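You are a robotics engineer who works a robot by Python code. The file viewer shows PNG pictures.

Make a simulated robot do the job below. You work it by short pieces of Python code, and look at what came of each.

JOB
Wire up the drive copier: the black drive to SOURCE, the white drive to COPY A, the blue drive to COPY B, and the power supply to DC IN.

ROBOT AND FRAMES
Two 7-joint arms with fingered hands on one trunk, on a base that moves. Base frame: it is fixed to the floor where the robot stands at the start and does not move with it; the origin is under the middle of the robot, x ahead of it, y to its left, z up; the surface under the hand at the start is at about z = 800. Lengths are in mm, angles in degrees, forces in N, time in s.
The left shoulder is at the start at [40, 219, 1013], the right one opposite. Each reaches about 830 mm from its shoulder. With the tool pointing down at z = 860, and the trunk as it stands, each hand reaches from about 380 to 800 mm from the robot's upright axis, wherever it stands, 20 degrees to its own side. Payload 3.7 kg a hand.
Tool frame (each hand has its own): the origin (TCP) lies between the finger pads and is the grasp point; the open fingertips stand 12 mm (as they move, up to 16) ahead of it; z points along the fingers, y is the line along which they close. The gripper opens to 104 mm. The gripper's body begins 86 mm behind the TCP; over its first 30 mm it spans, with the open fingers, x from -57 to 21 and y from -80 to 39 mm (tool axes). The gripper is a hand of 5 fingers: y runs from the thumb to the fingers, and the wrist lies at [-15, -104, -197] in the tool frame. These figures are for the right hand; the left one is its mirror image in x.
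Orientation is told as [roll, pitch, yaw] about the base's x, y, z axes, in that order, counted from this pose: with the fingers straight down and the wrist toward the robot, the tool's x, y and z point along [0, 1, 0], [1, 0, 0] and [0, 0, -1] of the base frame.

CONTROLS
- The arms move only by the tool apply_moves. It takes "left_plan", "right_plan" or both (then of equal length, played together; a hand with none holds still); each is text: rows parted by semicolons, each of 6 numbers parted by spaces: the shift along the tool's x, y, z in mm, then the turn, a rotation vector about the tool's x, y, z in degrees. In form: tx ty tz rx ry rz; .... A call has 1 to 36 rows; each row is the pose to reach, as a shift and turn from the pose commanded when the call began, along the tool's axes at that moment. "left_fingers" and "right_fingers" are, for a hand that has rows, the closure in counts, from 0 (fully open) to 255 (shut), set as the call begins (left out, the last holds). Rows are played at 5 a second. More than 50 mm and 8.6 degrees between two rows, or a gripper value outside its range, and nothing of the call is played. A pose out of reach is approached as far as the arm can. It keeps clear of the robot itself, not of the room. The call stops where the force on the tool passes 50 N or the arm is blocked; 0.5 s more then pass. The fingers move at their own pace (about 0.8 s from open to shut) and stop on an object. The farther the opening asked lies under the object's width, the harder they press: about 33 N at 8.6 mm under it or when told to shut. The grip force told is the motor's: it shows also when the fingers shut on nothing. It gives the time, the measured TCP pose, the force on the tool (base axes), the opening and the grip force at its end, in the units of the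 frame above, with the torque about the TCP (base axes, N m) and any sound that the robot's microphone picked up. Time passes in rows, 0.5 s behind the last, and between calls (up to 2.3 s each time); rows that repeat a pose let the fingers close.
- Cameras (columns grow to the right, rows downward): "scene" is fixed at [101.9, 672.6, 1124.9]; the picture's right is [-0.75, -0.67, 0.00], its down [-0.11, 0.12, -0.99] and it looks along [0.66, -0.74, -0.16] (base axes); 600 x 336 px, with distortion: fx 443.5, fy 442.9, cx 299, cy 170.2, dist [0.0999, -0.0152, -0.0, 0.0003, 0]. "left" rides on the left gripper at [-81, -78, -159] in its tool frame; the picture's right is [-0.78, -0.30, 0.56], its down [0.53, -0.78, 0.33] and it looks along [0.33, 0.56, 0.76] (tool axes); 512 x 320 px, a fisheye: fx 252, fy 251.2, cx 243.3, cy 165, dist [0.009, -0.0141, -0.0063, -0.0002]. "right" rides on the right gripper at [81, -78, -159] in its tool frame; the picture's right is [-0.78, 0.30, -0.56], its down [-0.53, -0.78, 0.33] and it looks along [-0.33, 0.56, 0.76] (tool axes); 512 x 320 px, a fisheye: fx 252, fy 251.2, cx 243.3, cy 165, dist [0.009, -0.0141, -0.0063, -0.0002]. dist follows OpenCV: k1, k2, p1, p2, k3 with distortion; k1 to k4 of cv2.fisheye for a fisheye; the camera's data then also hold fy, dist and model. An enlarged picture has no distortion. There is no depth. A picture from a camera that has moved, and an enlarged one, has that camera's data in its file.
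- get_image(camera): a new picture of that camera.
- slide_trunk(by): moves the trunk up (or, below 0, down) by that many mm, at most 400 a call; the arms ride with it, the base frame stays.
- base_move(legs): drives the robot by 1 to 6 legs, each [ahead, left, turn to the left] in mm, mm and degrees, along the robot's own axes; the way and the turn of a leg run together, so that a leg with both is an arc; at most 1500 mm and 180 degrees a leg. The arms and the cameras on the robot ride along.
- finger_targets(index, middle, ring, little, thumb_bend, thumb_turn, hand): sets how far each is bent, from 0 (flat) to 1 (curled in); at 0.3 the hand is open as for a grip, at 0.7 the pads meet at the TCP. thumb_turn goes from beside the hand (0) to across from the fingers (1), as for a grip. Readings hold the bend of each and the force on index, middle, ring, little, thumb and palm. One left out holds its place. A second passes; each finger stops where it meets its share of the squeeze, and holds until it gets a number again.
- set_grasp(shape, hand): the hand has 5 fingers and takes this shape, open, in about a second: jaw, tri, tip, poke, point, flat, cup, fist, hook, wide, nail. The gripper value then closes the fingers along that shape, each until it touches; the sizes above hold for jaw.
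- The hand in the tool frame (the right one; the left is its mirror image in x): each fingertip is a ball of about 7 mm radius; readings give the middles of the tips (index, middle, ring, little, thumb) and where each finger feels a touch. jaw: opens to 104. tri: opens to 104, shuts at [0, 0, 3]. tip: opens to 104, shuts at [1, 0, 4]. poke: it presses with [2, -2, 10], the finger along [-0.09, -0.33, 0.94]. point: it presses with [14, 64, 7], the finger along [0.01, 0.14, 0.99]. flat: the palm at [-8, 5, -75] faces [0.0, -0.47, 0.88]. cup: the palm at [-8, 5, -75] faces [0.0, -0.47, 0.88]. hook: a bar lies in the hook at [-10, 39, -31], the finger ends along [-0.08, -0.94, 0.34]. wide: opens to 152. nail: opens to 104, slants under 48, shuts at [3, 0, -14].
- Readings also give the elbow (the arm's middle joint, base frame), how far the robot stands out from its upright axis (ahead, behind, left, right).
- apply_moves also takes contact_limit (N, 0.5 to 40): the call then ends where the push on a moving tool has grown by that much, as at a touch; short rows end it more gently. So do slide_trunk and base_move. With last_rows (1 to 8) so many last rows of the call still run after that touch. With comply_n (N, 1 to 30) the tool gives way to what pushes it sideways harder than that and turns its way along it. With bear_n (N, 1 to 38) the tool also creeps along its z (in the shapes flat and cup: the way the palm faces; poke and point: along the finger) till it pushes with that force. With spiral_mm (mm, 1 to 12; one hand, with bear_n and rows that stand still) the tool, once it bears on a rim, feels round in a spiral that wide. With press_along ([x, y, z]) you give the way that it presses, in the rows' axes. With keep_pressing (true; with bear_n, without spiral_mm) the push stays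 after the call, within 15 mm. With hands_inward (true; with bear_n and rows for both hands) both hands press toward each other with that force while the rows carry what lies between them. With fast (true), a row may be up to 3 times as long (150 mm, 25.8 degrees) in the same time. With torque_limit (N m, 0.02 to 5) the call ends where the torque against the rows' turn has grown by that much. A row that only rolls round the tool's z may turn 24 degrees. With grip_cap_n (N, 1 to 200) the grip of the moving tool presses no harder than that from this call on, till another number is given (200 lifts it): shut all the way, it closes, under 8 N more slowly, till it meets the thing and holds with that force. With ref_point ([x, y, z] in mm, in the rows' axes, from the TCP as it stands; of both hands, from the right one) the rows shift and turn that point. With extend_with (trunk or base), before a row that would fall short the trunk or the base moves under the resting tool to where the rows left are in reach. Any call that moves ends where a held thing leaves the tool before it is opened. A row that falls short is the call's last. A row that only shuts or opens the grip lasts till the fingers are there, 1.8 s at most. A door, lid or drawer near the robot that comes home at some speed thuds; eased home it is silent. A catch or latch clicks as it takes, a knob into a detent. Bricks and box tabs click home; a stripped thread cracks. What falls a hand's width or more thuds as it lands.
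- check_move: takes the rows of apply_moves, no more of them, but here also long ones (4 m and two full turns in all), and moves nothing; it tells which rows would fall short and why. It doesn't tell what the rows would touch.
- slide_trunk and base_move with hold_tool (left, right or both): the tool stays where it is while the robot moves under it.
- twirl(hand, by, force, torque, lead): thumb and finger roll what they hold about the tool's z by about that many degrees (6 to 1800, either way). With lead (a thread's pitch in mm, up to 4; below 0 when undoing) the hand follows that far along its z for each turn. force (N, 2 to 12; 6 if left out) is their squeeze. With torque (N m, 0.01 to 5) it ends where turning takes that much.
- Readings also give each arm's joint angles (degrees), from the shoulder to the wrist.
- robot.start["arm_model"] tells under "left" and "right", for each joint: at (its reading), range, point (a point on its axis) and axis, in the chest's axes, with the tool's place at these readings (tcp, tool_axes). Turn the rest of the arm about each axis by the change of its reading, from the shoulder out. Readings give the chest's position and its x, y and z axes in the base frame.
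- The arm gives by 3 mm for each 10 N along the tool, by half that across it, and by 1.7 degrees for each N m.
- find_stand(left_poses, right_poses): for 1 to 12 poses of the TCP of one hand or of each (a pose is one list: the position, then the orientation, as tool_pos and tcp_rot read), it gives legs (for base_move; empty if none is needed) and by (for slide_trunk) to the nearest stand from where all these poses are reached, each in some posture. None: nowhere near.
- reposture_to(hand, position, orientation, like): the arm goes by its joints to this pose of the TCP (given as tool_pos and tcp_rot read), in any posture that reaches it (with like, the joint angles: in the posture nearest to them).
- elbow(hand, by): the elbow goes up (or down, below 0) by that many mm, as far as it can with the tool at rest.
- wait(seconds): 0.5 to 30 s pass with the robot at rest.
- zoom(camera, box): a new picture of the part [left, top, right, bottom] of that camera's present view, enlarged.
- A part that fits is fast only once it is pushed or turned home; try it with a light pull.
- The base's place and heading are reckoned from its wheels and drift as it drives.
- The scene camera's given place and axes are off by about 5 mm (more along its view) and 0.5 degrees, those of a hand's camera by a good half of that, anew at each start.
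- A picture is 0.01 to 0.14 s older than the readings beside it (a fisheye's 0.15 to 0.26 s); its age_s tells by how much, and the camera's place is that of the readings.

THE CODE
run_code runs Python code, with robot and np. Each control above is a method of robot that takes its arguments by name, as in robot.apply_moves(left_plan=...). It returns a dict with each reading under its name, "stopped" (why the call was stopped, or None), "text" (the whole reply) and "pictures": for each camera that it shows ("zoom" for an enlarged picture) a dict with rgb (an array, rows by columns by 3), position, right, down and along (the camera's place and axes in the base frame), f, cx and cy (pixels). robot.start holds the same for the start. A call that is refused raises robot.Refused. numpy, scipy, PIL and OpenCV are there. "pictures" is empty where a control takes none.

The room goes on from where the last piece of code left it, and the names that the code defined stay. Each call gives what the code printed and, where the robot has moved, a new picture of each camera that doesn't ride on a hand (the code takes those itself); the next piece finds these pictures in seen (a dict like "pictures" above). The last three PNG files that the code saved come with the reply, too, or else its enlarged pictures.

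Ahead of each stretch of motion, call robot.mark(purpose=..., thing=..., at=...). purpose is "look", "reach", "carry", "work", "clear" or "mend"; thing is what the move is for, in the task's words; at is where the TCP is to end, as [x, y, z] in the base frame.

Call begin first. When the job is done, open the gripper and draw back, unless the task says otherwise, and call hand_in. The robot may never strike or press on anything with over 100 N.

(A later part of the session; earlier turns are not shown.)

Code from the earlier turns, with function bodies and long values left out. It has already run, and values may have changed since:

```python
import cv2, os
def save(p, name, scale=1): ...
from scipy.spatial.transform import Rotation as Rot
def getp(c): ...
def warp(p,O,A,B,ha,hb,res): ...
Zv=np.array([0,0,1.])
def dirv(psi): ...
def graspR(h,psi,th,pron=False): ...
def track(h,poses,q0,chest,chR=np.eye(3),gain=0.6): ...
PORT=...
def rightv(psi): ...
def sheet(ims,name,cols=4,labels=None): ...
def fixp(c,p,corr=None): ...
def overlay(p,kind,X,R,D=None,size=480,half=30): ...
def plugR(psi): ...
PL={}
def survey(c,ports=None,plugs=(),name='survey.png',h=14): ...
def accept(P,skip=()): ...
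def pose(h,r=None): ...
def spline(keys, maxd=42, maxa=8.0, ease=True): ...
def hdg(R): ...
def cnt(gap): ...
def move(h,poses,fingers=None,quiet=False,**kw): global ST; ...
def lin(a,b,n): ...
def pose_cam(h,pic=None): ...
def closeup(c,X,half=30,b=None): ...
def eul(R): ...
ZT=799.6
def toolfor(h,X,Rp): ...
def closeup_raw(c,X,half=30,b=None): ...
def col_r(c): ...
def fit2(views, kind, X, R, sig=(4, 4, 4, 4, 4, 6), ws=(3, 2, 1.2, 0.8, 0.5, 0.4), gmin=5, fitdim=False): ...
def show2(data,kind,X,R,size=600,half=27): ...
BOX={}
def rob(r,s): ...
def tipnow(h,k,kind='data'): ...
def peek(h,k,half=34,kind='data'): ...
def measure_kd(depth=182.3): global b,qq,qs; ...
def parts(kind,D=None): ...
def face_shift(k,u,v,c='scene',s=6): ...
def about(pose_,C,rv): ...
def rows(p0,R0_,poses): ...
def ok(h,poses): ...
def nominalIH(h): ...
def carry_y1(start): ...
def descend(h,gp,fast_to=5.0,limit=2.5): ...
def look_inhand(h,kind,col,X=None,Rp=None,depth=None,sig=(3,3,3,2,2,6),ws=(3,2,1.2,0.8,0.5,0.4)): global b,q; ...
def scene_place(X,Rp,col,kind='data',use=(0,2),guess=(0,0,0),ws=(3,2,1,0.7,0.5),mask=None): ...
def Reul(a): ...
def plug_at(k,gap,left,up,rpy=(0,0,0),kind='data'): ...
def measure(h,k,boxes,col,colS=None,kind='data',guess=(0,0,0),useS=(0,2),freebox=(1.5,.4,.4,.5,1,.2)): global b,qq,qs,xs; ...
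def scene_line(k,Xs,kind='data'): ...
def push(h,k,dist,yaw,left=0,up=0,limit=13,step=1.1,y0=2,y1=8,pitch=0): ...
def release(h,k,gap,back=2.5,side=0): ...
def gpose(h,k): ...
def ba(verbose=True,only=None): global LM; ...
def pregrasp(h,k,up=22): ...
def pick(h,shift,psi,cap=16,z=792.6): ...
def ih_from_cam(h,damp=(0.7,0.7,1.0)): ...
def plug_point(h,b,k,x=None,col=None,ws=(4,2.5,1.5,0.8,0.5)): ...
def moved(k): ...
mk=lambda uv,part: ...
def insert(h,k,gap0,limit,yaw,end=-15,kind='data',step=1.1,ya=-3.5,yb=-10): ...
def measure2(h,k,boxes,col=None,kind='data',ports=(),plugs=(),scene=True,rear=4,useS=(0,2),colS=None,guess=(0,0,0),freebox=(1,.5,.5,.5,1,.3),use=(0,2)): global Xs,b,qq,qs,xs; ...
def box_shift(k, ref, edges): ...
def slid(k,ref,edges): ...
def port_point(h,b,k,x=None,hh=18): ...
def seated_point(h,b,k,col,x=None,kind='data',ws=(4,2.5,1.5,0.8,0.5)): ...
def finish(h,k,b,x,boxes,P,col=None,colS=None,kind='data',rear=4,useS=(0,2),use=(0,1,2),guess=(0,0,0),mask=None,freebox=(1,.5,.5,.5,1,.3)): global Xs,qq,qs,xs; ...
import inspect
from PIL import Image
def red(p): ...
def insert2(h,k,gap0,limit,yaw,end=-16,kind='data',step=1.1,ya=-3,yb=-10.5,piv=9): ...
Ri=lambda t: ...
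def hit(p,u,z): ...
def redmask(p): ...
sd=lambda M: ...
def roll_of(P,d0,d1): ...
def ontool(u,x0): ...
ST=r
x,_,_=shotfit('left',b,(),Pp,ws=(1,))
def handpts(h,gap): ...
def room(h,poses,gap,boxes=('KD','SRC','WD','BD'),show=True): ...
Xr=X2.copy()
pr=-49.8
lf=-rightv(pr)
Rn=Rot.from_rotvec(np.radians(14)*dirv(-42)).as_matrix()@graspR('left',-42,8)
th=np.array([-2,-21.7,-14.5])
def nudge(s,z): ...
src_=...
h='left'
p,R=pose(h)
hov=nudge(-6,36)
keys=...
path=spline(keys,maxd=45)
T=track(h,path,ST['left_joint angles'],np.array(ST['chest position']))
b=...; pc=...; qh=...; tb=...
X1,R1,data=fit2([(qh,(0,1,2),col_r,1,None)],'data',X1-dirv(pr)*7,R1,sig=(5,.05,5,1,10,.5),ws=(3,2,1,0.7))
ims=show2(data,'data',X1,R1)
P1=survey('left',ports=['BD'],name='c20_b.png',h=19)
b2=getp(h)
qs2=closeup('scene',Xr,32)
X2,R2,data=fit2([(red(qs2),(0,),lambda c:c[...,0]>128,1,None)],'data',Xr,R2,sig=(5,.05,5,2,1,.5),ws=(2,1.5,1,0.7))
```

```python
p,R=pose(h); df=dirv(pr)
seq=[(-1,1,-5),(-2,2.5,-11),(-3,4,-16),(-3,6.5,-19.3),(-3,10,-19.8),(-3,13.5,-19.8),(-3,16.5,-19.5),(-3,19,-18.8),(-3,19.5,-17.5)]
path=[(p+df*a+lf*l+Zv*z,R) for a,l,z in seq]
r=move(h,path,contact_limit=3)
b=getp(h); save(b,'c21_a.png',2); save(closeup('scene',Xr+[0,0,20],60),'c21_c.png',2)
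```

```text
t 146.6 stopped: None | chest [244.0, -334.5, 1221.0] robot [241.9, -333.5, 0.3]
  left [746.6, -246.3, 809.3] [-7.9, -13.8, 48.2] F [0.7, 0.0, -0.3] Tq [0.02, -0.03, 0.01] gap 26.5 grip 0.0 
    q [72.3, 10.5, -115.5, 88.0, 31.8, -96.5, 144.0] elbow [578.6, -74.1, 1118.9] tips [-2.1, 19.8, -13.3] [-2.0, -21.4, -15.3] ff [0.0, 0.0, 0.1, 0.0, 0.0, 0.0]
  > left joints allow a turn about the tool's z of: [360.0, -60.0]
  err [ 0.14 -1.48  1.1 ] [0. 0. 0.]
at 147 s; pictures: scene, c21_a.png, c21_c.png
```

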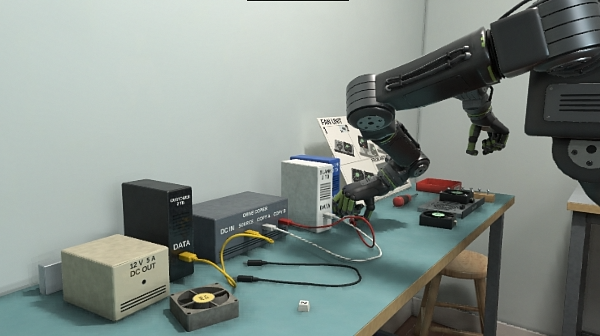

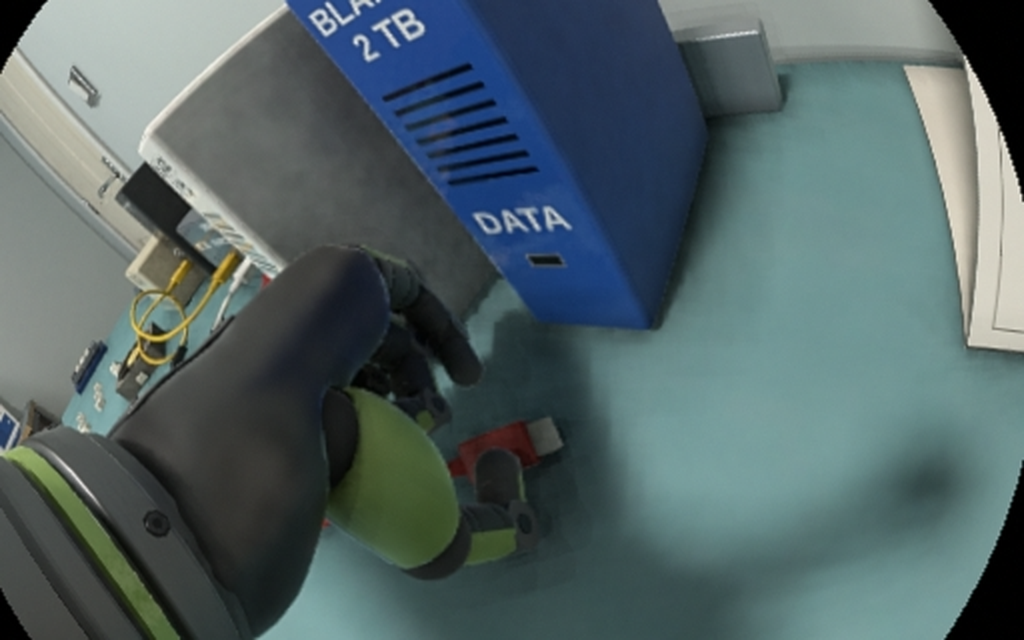

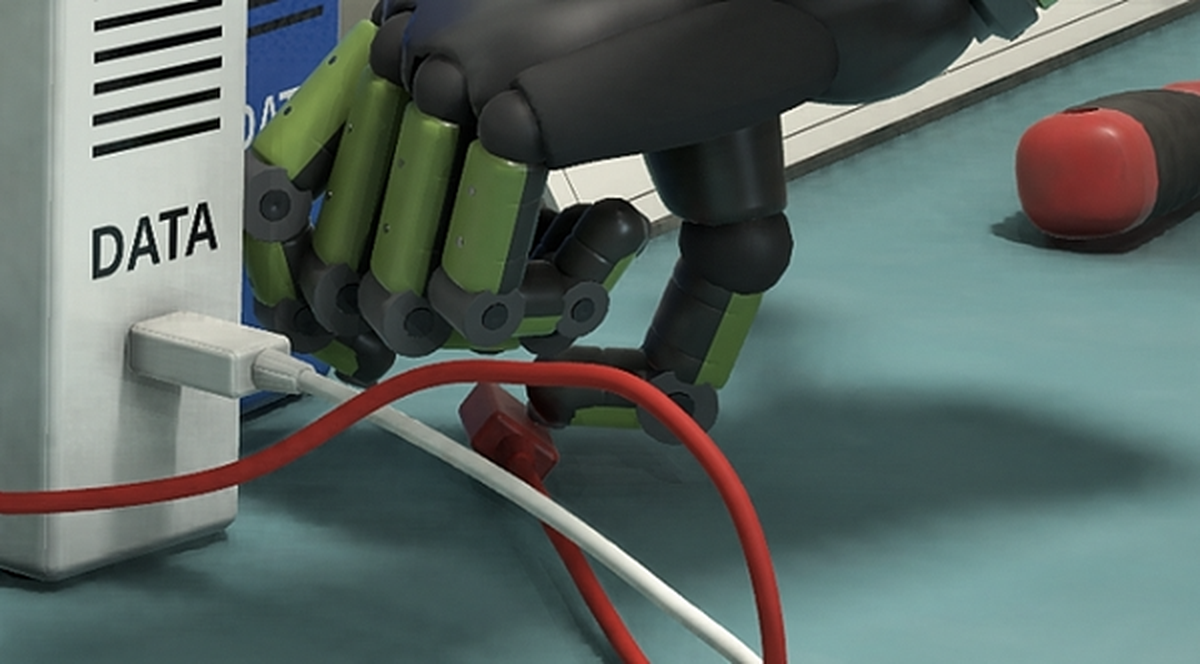

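```python
b=getp(h); pc,Rc=pose_cam(h,b); Xg=X2+lf*7+Zv*1
qs=closeup('scene',Xg,22); save(qs,'c22_b.png',2)
qh=closeup(h,Xg+[0,6,0],32,b); save(qh,'c22_a.png',1.6)
Xs_,Rs_,data=fit2([(red(qs),(0,),lambda c:c[...,0]>128,1,None)],'data',Xg,plugR(-49.5)@Reul((45,0,0)),sig=(1,5,5,15,1,1),ws=(3,2,1.5,1,0.7))
sheet([overlay(qs,'data',Xs_,Rs_,size=600,half=22)],'c22_c.png',2)
```

```text
fit [ 735.97 -260.24  808.07] [ 35.54  -0.08 -47.53] [(65, 0.11)] +- [0.99 0.28 0.13 0.79 0.25 0.34]
at 147 s; pictures: c22_b.png, c22_a.png, c22_c.png
```

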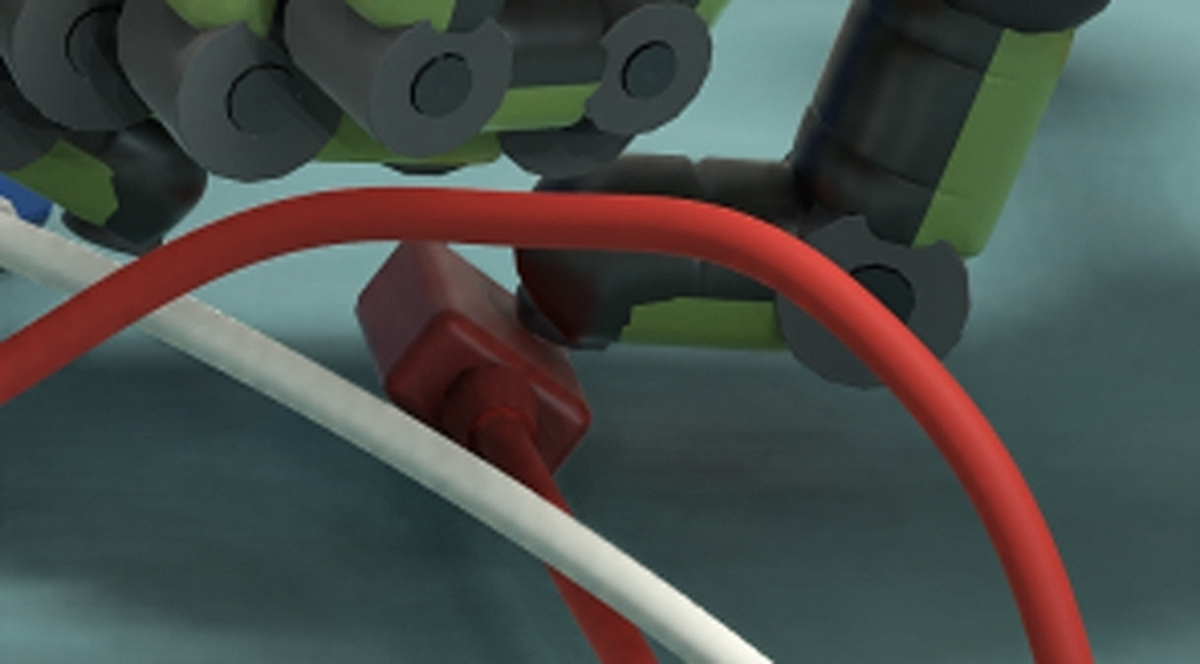

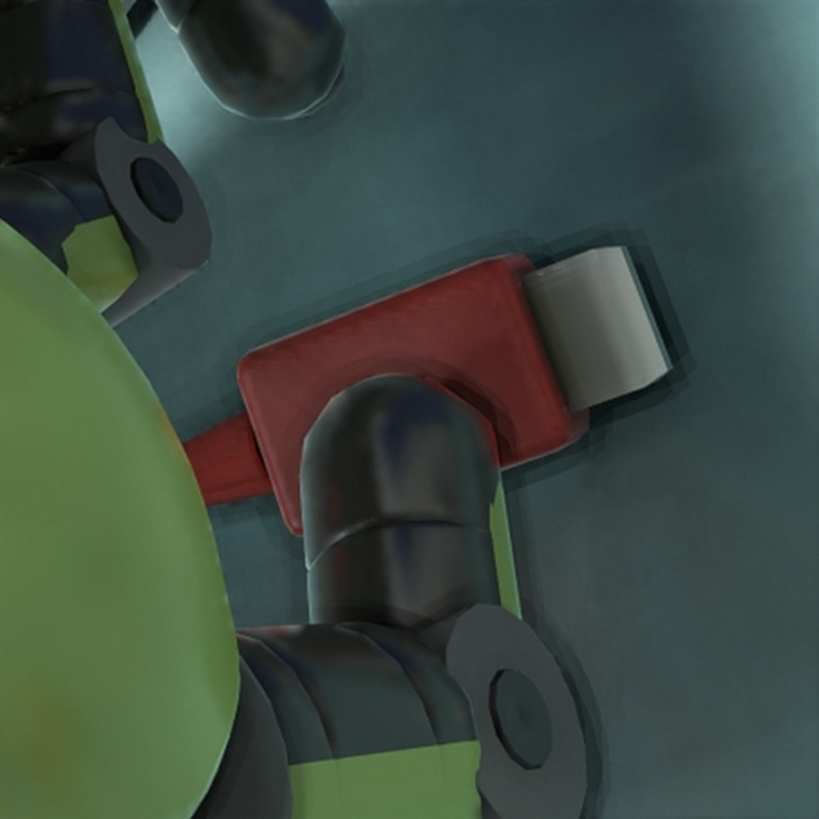

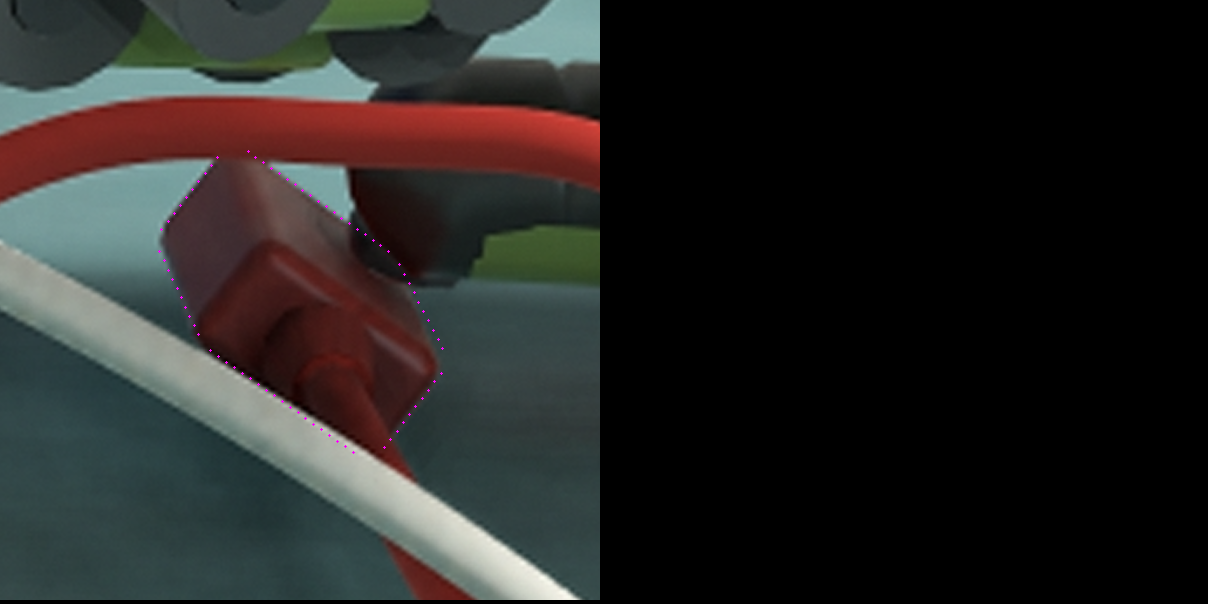

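```python
p,R=pose(h)
seq=[(2.5,0),(5,-0.2),(7,-0.6),(8,-1.5),(8,-2.5),(8,-3.5),(8,-4.5)]
path=[(p+lf*l+Zv*z,R) for l,z in seq]
room(h,[(a+[3,-3,0],R_) for a,R_ in path],27)
r=move(h,path,contact_limit=1.5)
b=getp(h); qs=closeup('scene',Xg+lf*4,26); save(qs,'c23_b.png',2)
qh=closeup(h,Xg+[3,8,0],32,b); save(qh,'c23_a.png',1.4)
```

```text
{'table-index': (17, 6), 'WD-index': (23, 3), 'BD-index': (12, 3), 'WD-curled': (11, 3), 'table-thumb': (5, 6), 'WD-palm': (22, 3), 'BD-palm': (29, 3)}
t 148.2 stopped: stopped in row 5 (left hand): the force on the tool changed by as much as was asked; the commanded pose now lies on the row's line, as far along as the tool got | chest [244.0, -334.5, 1221.0] robot [241.9, -333.5, 0.3]
  left [753.4, -240.7, 808.2] [-7.8, -13.8, 48.2] F [-0.3, 0.1, 0.3] Tq [-0.02, 0.02, -0.02] gap 26.5 grip 0.1 
    q [72.4, 11.1, -115.4, 87.2, 31.6, -95.4, 143.1] elbow [577.3, -70.4, 1117.0] tips [-2.1, 19.8, -13.3] [-2.0, -21.4, -15.3] ff [0.1, 0.1, 0.0, 0.0, 0.3, 0.0]
  > left_touch: [-, -, -, -, [3.5, -23.7, -7.1]]
  > left joints allow a turn about the tool's z of: [360.0, -70.0]
  > stopped in row 5 (left hand): the force on the tool changed by as much as was asked; the commanded pose now lies on the row's line, as far along as the tool got
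  err [0.69 0.44 3.4 ] [0.06 0.07 0.02]
at 148 s; pictures: scene, c23_b.png, c23_a.png
```

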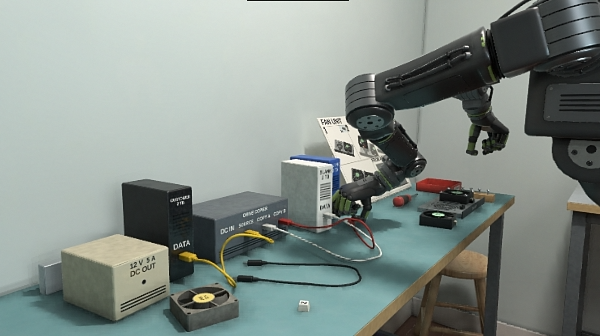

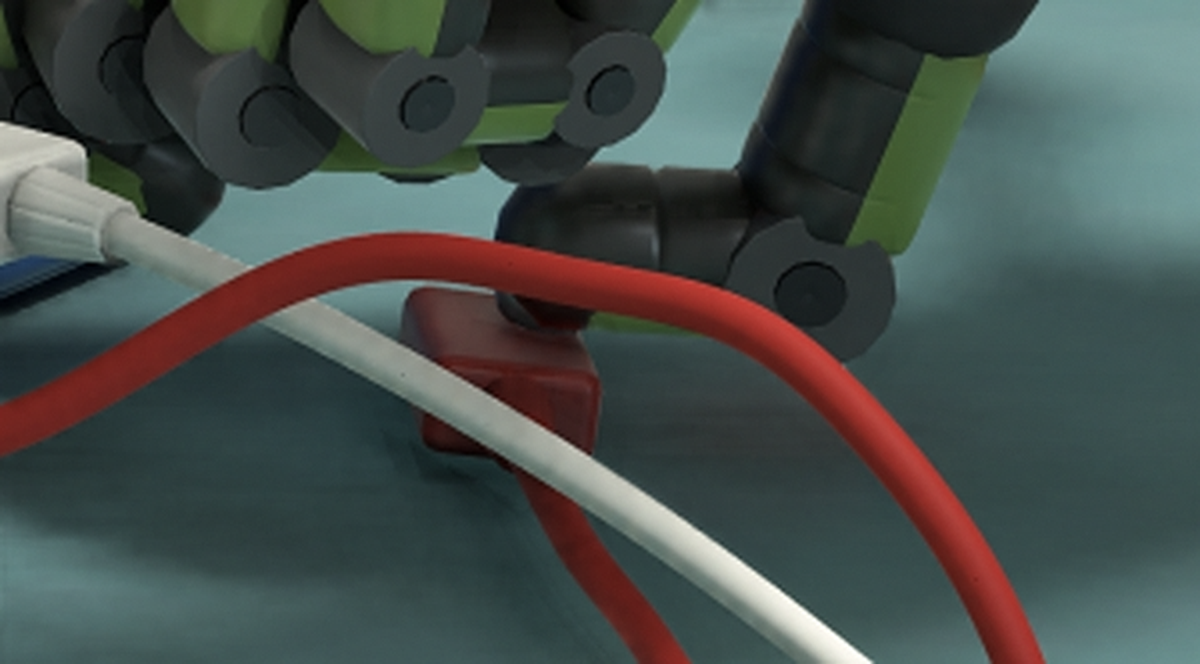

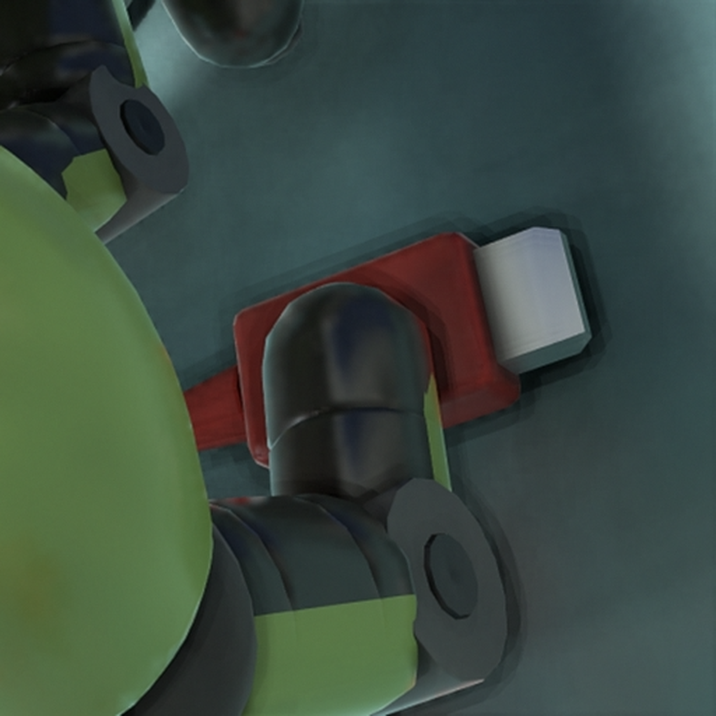

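```python
nominalIH(h); pc,Rc=pose_cam(h,b); p,R=pose(h)
Xg2=np.r_[(pc+Rc@np.array([0,-21.4,-15.3]))[:2]+lf[:2]*3,ZT+5.2]
X1,R1,data=fit2([(qh,(0,1,2),col_r,1,None)],'data',Xg2,plugR(-47),sig=(5,5,.1,3,1,10),ws=(4,3,2,1,0.7)); ims=show2(data,'data',X1,R1)
Xp=X1+(p-pc); Xp[2]=ZT+5; PL['r1']=(Xp,plugR(hdg(R1))); print(Xp,hdg(R1))
hv=pregrasp(h,'r1',17); print(hv[0]-p)
path=[(p+Zv*2,R)]+[(a+Zv*u,R_) for (a,R_),u in zip(lin((p,R),hv,[0.2,0.5,0.8,1]),(4,4,2,0))]
room(h,[(a+[3,-3,0],R_) for a,R_ in path+[gpose(h,'r1')]],27)
sheet(ims,'c24_a.png',2)
```

```text
fit [ 738.81 -250.2   804.84] [  5.53   1.24 -48.  ] [(106, 0.05)] +- [0.08 0.07 0.1  1.73 0.66 0.39] 
[ 740.91 -250.15  804.6 ] -47.99988732823945
[-13.98  -6.3    1.22]
{'table-index': (0, 5), 'WD-index': (22, 2), 'BD-index': (12, 0), 'table-curled': (21, 5), 'WD-curled': (5, 4), 'table-thumb': (1, 5), 'WD-palm': (9, 4), 'BD-palm': (24, 3)}
at 148 s; pictures: c24_a.png
```

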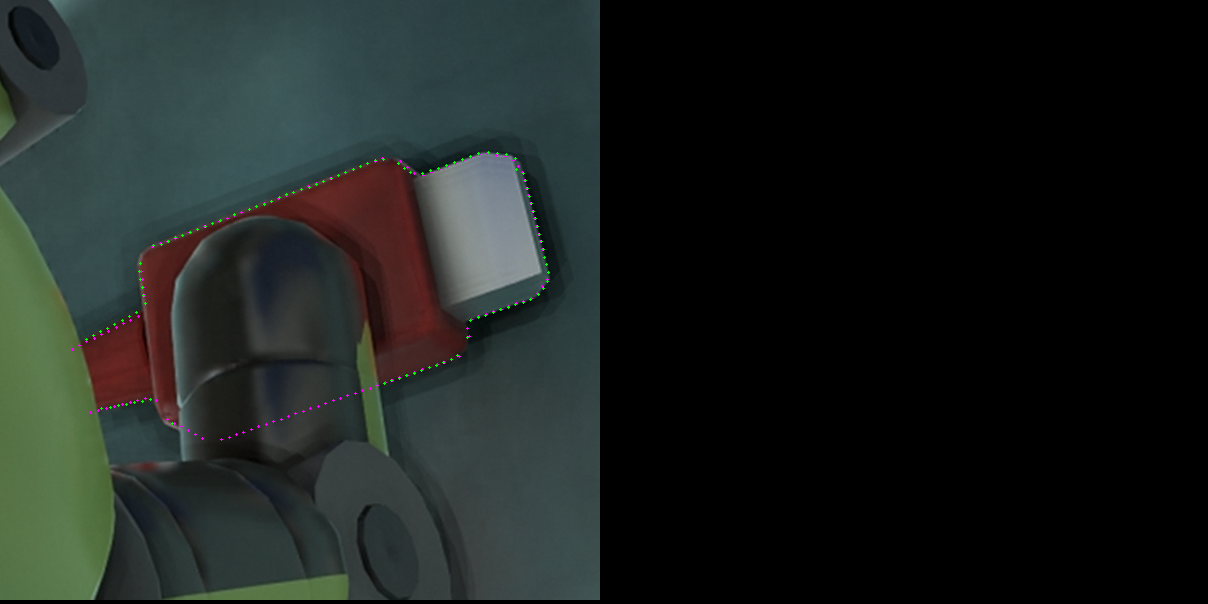

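```python
tb=pc+Rc@np.array(ST['left_fingertips'][4]); ib=pc+Rc@np.array(ST['left_fingertips'][0]); prn=hdg(R1)
print('thumb ball (fwd,left,up from plug centre)',(tb-X1)@plugR(prn),'index',(ib-X1)@plugR(prn))
qs=closeup('scene',X2+lf*13+Zv*4,24)
Xs_,Rs_,data=fit2([(red(qs),(0,),lambda c:c[...,0]>128,1,None)],'data',np.r_[(X2+lf*13.3)[:2],805.2],plugR(prn)@Reul((4,0,0)),sig=(1,4,.5,5,1,1),ws=(2,1.5,1,0.7))
# cross-section through the pinch, seen from the scene camera
O_=Xs_+dirv(prn)*((tb-X1)@dirv(prn)); O_[2]=ZT+12
def section(name,O_,q=None):
    q=q or closeup('scene',O_,32); im,_=warp(q,O_,rightv(prn),-Zv,45,18,0.06); im=(np.clip(im/170.,0,1)**0.65*255).astype(np.uint8); H,W=im.shape[:2]
    for xx in range(-35,55,5):
        c=int(round(W/2-(xx-8.1)/0.06)); cv2.line(im,(c,H-12),(c,H),(255,255,0),1); cv2.putText(im,str(xx),(c+2,H-4),0,0.4,(255,255,0),1)
        for zz in range(0,30,5): cv2.circle(im,(c,int(round(H/2-(zz-12)/0.06))),1,(255,0,255),-1)
    for zz in range(0,30,5): cv2.putText(im,str(zz),(2,int(round(H/2-(zz-12)/0.06))),0,0.4,(255,255,0),1)
    Image.fromarray(im).save(name)
section('c25_a.png',O_); sheet([overlay(qs,'data',Xs_,Rs_,size=600,half=22)],'c25_b.png',2)
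```

```text
thumb ball (fwd,left,up from plug centre) [ 3.89 -8.71 14.34] index [-0.08 31.58 22.23]
fit [ 738.83 -257.1   804.85] [  7.65   0.22 -47.56] [(37, 0.08)] +- [0.88 0.15 0.25 1.16 0.34 0.42] 
at 148 s; pictures: c25_a.png, c25_b.png
```

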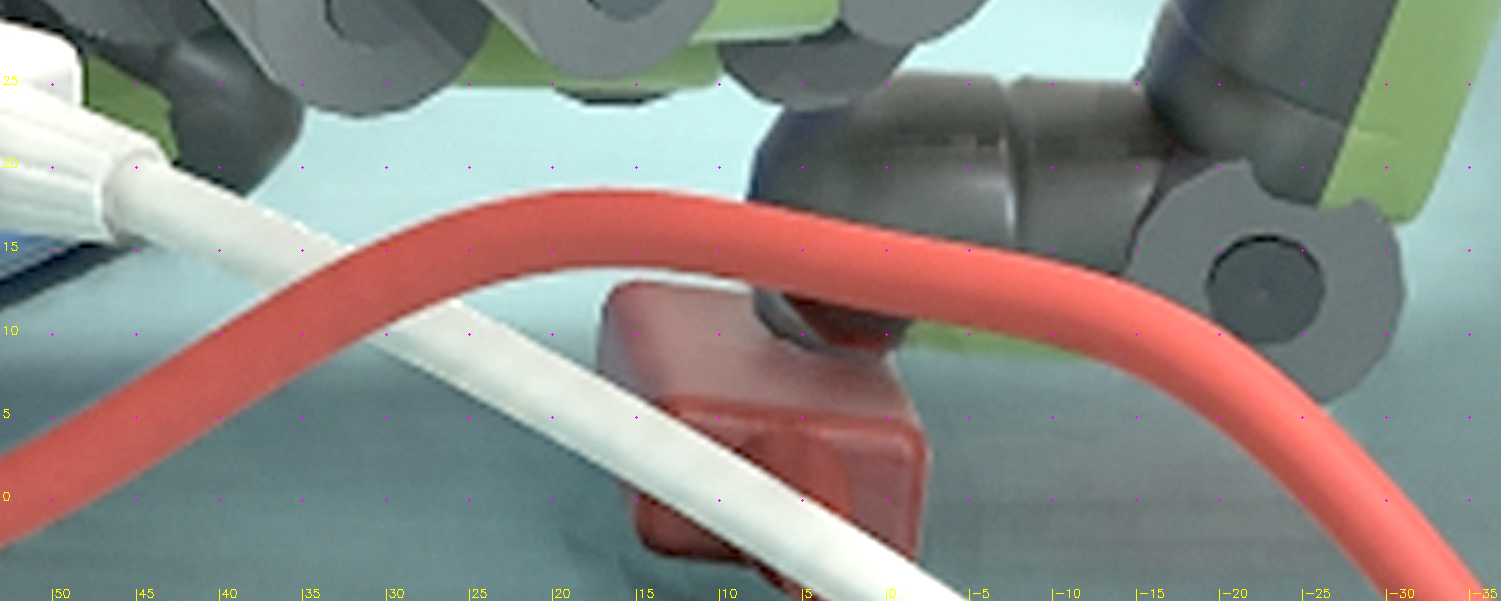

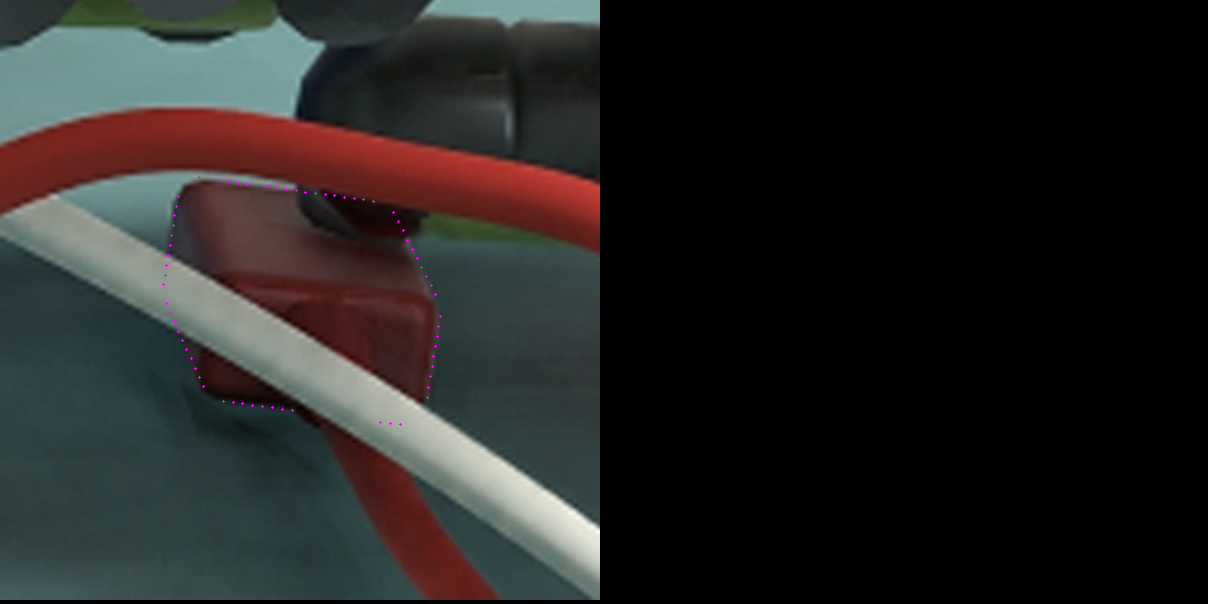

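```python
lf=-rightv(prn); df=dirv(prn); p,R=pose(h)
TH=lambda g:np.array([-2,-(g/2+8.1),-15.3]); IX=lambda g:np.array([-2.1,g/2+6.6,-13.3])
def Rroll(ps_,ro): return Rot.from_rotvec(np.radians(ro)*dirv(ps_)).as_matrix()@graspR('left',ps_,8)
t0=p+R@TH(26.5)-lf*0.9          # thumb ball now, taken back to the plug's near face
def bythumb(t0,x_,dz,ro,g,ps_,fw=0):
    R_=Rroll(ps_,ro); return (t0+lf*x_+Zv*dz+df*fw-R_@TH(g),R_)
path=[bythumb(t0,*a) for a in[(8,1.6,10.5,5,-42.5,-0.7),(4,1.4,6.5,5,-43,-1.4),(0,1.3,5,5,-44,-2.1),(-4,1.3,5,5,-44.5,-2.8),(-7.3,1.3,5,5,-45,-3.5)]]
room(h,[(a+[0,-5,0],R_) for a,R_ in path],5); room(h,path,5)
r=move(h,path,cnt(5),contact_limit=4)
O_=Xs_+df*(-2.5); O_[2]=ZT+12
section('c26_a.png',O_); b=getp(h); qh=closeup(h,X1,32,b); save(qh,'c26_b.png',1.4)
```

```text
{'table-index': (13, 2), 'WD-index': (28, 0), 'BD-index': (15, 0), 'WD-curled': (14, 0), 'table-thumb': (10, 0), 'WD-palm': (21, 1), 'BD-palm': (29, 1)}
{'table-index': (13, 2), 'WD-index': (23, 0), 'BD-index': (17, 0), 'WD-curled': (9, 0), 'table-thumb': (10, 0), 'WD-palm': (19, 1), 'BD-palm': (29, 1)}
t 149.7 stopped: None | chest [243.9, -334.4, 1221.0] robot [241.9, -333.5, 0.3]
  left [737.2, -253.7, 807.4] [-8.4, -5.1, 45.0] F [1.4, 0.5, 3.5] Tq [0.02, 0.03, -0.03] gap 6.2 grip 0.0 
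    q [72.6, 15.2, -112.3, 92.3, 34.1, -89.9, 140.6] elbow [573.5, -49.6, 1122.6] tips [-4.1, 11.1, -12.9] [-2.4, -10.3, -15.1] ff [2.5, 0.1, 0.0, 0.0, 0.0, 0.0]
  > left_touch: [[1.0, 6.2, -8.5], -, -, -, -]
  > left joints allow a turn about the tool's z of: [360.0, -80.0]
  err [ 0.06 -0.29  2.46] [-0.21 -0.35 -0.04]
at 150 s; pictures: scene, c26_a.png, c26_b.png
```

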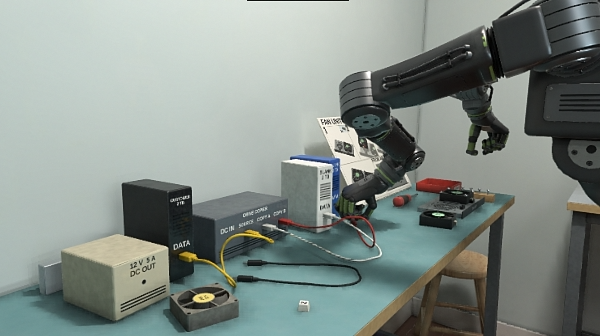

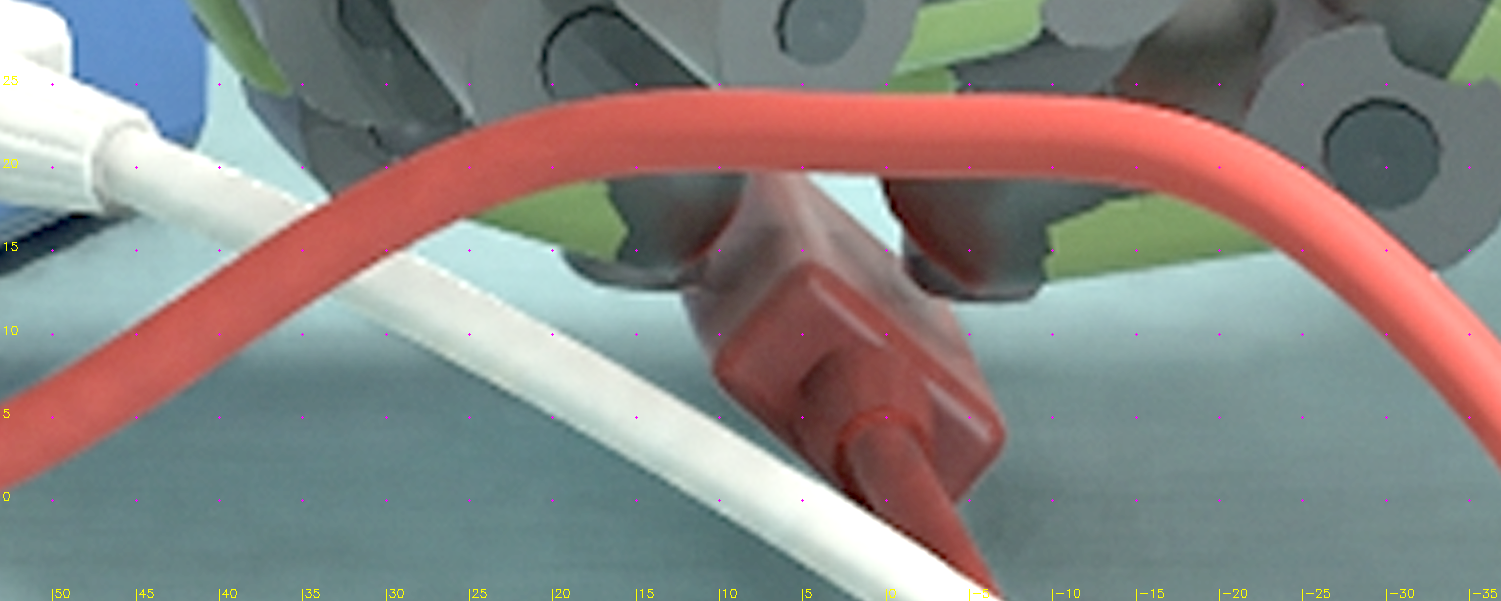

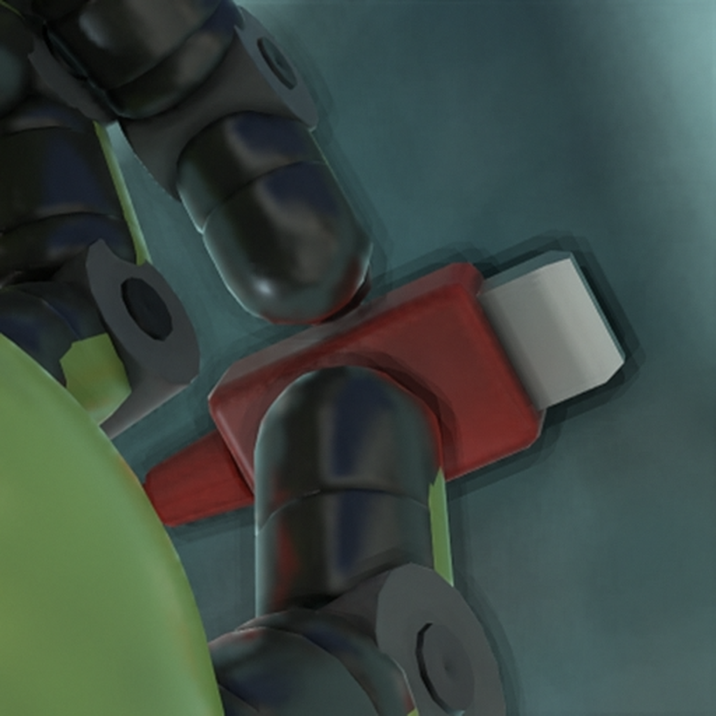

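```python
p,R=pose(h)
path=[(p+lf*l+Zv*z,R) for l,z in[(2.5,0.3),(5,0.2),(7,-0.2),(8.5,-0.5)]]
r=move(h,path,contact_limit=6)
section('c27_a.png',O_); b=getp(h); qh=closeup(h,X1,32,b); save(qh,'c27_b.png',1.2)
```

```text
t 151.2 stopped: None | chest [243.9, -334.3, 1221.0] robot [241.9, -333.5, 0.3]
  left [741.2, -247.3, 804.4] [-8.4, -5.1, 45.0] F [0.3, -0.1, -0.7] Tq [-0.02, -0.01, 0.01] gap 6.2 grip 0.0 
    q [72.6, 15.9, -112.2, 91.4, 33.9, -88.7, 139.6] elbow [574.5, -46.4, 1122.6] tips [-3.0, 10.2, -13.8] [-2.4, -10.3, -15.1] ff [0.0, 0.0, 0.0, 0.0, 0.1, 0.1]
  > left joints allow a turn about the tool's z of: [360.0, -80.0]
  err [-2.32  0.71 -2.5 ] [0. 0. 0.]
at 151 s; pictures: scene, c27_a.png, c27_b.png
```

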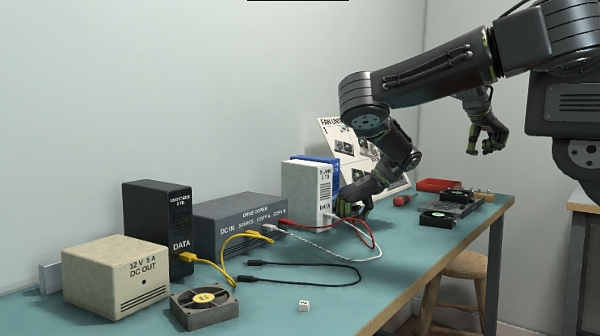

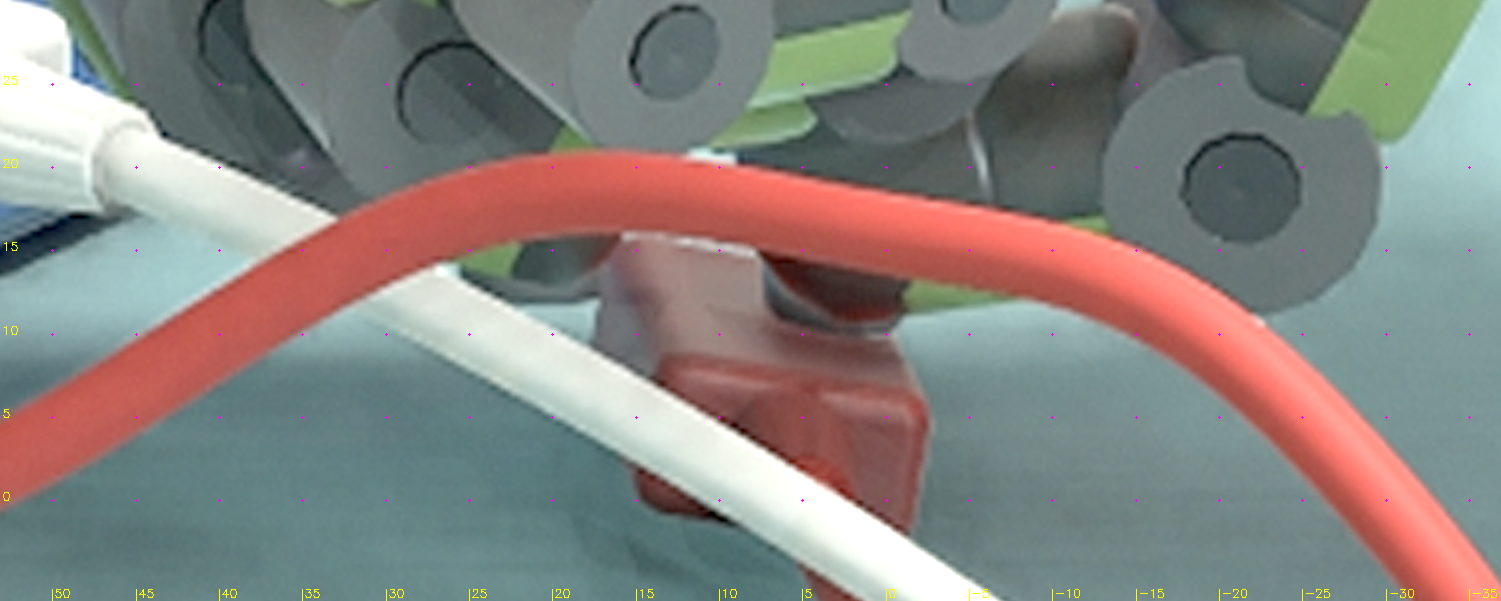

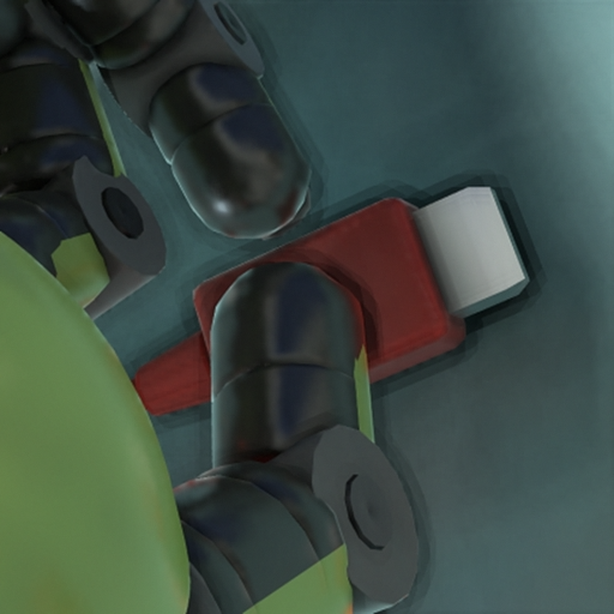

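```python
p,R=pose(h); tb0=p+R@TH(0.5)
def rollabout(C,ro,l,z,base):
    pp,RR=about(base,C,dirv(-45)*ro); return (pp+lf*l+Zv*z,RR)
path=[rollabout(tb0,ro,l,z,(p,R)) for ro,l,z in[(-1,1.3,-0.5),(-2,0,-0.4),(-3,-2.5,-0.1),(-3.5,-5.5,0),(-3.5,-8.5,0),(-3.5,-11,0),(-3.5,-12.5,0)]]
r=move(h,path,253,grip_cap_n=4,contact_limit=6)
section('c28_a.png',O_); b=getp(h); qh=closeup(h,X1,32,b); save(qh,'c28_b.png',1.2)
```

```text
t 152.9 stopped: None | chest [243.9, -334.4, 1221.0] robot [241.9, -333.5, 0.3]
  left [732.7, -255.9, 802.8] [-7.9, -1.8, 45.0] F [0.2, -0.1, 0.7] Tq [-0.03, 0.02, 0.0] gap 0.2 grip 4.1 
    q [72.3, 16.3, -110.5, 92.6, 36.1, -88.1, 138.9] elbow [570.9, -40.0, 1120.4] tips [-4.1, 4.8, -13.8] [-3.6, -7.0, -15.7] ff [0.1, 0.1, 0.0, 0.1, 0.0, 0.0]
  > left joints allow a turn about the tool's z of: [360.0, -80.0]
  err [ 1.43  0.41 -1.04] [0.49 0.21 0.01]
at 153 s; pictures: scene, c28_a.png, c28_b.png
```

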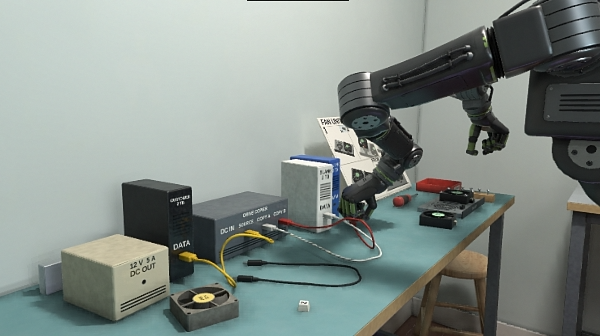

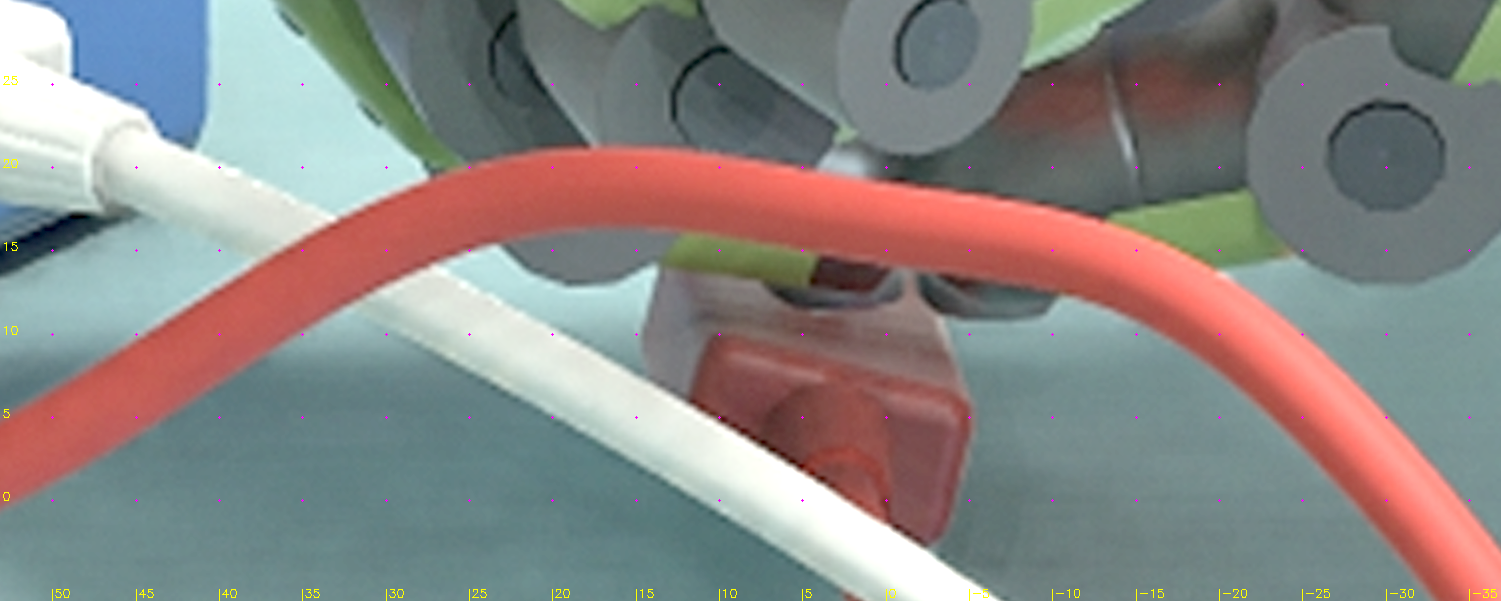

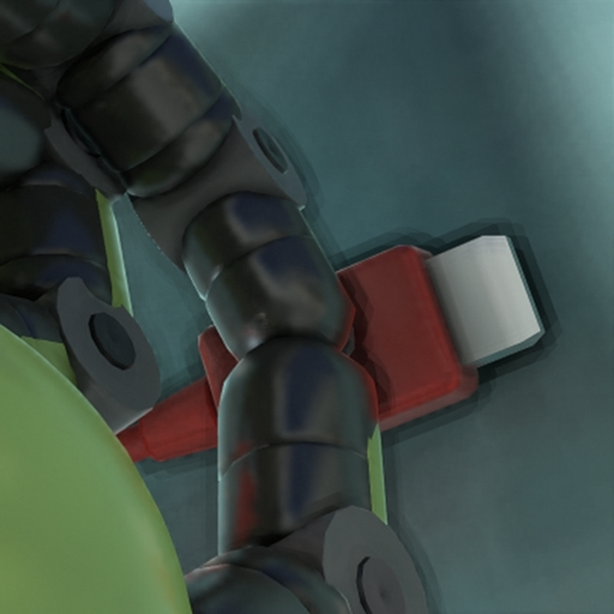

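```python
p,R=pose(h); nl=p+R@(IX(13.3)+[0,1.5,6.5])
path=[rollabout(nl,ro,l,z,(p,R)) for ro,l,z in[(2,-0.5,-0.8),(6,0,-1.1),(10,1.5,-1.2),(12,3.5,-1.2),(12,5,-1.2)]]
room(h,path,13)
r=move(h,path,cnt(12.7),grip_cap_n=4,contact_limit=5)
section('c29_a.png',O_); b=getp(h); qh=closeup(h,X1,32,b); save(qh,'c29_b.png',1.2)
```

```text
{'table-index': (9, 2), 'BD-index': (27, 0), 'table-curled': (27, 3), 'WD-curled': (22, 0), 'table-thumb': (0, 3), 'WD-palm': (29, 0)}
t 154.2 stopped: None | chest [243.9, -334.5, 1221.3] robot [241.9, -333.5, 0.3]
  left [736.2, -251.9, 801.2] [-8.0, -13.8, 44.8] F [0.2, -0.3, 0.5] Tq [0.0, 0.01, -0.01] gap 12.9 grip 0.1 
    q [71.0, 10.8, -116.3, 89.6, 28.9, -95.6, 143.8] elbow [575.7, -71.2, 1112.2] tips [-2.9, 12.9, -13.3] [-3.1, -12.8, -14.7] ff [0.1, 0.0, 0.1, 0.1, 0.1, 0.0]
  > left joints allow a turn about the tool's z of: [360.0, -70.0]
  err [-1.54 -0.67  2.46] [-0.07 -0.07 -0.22]
at 154 s; pictures: scene, c29_a.png, c29_b.png
```

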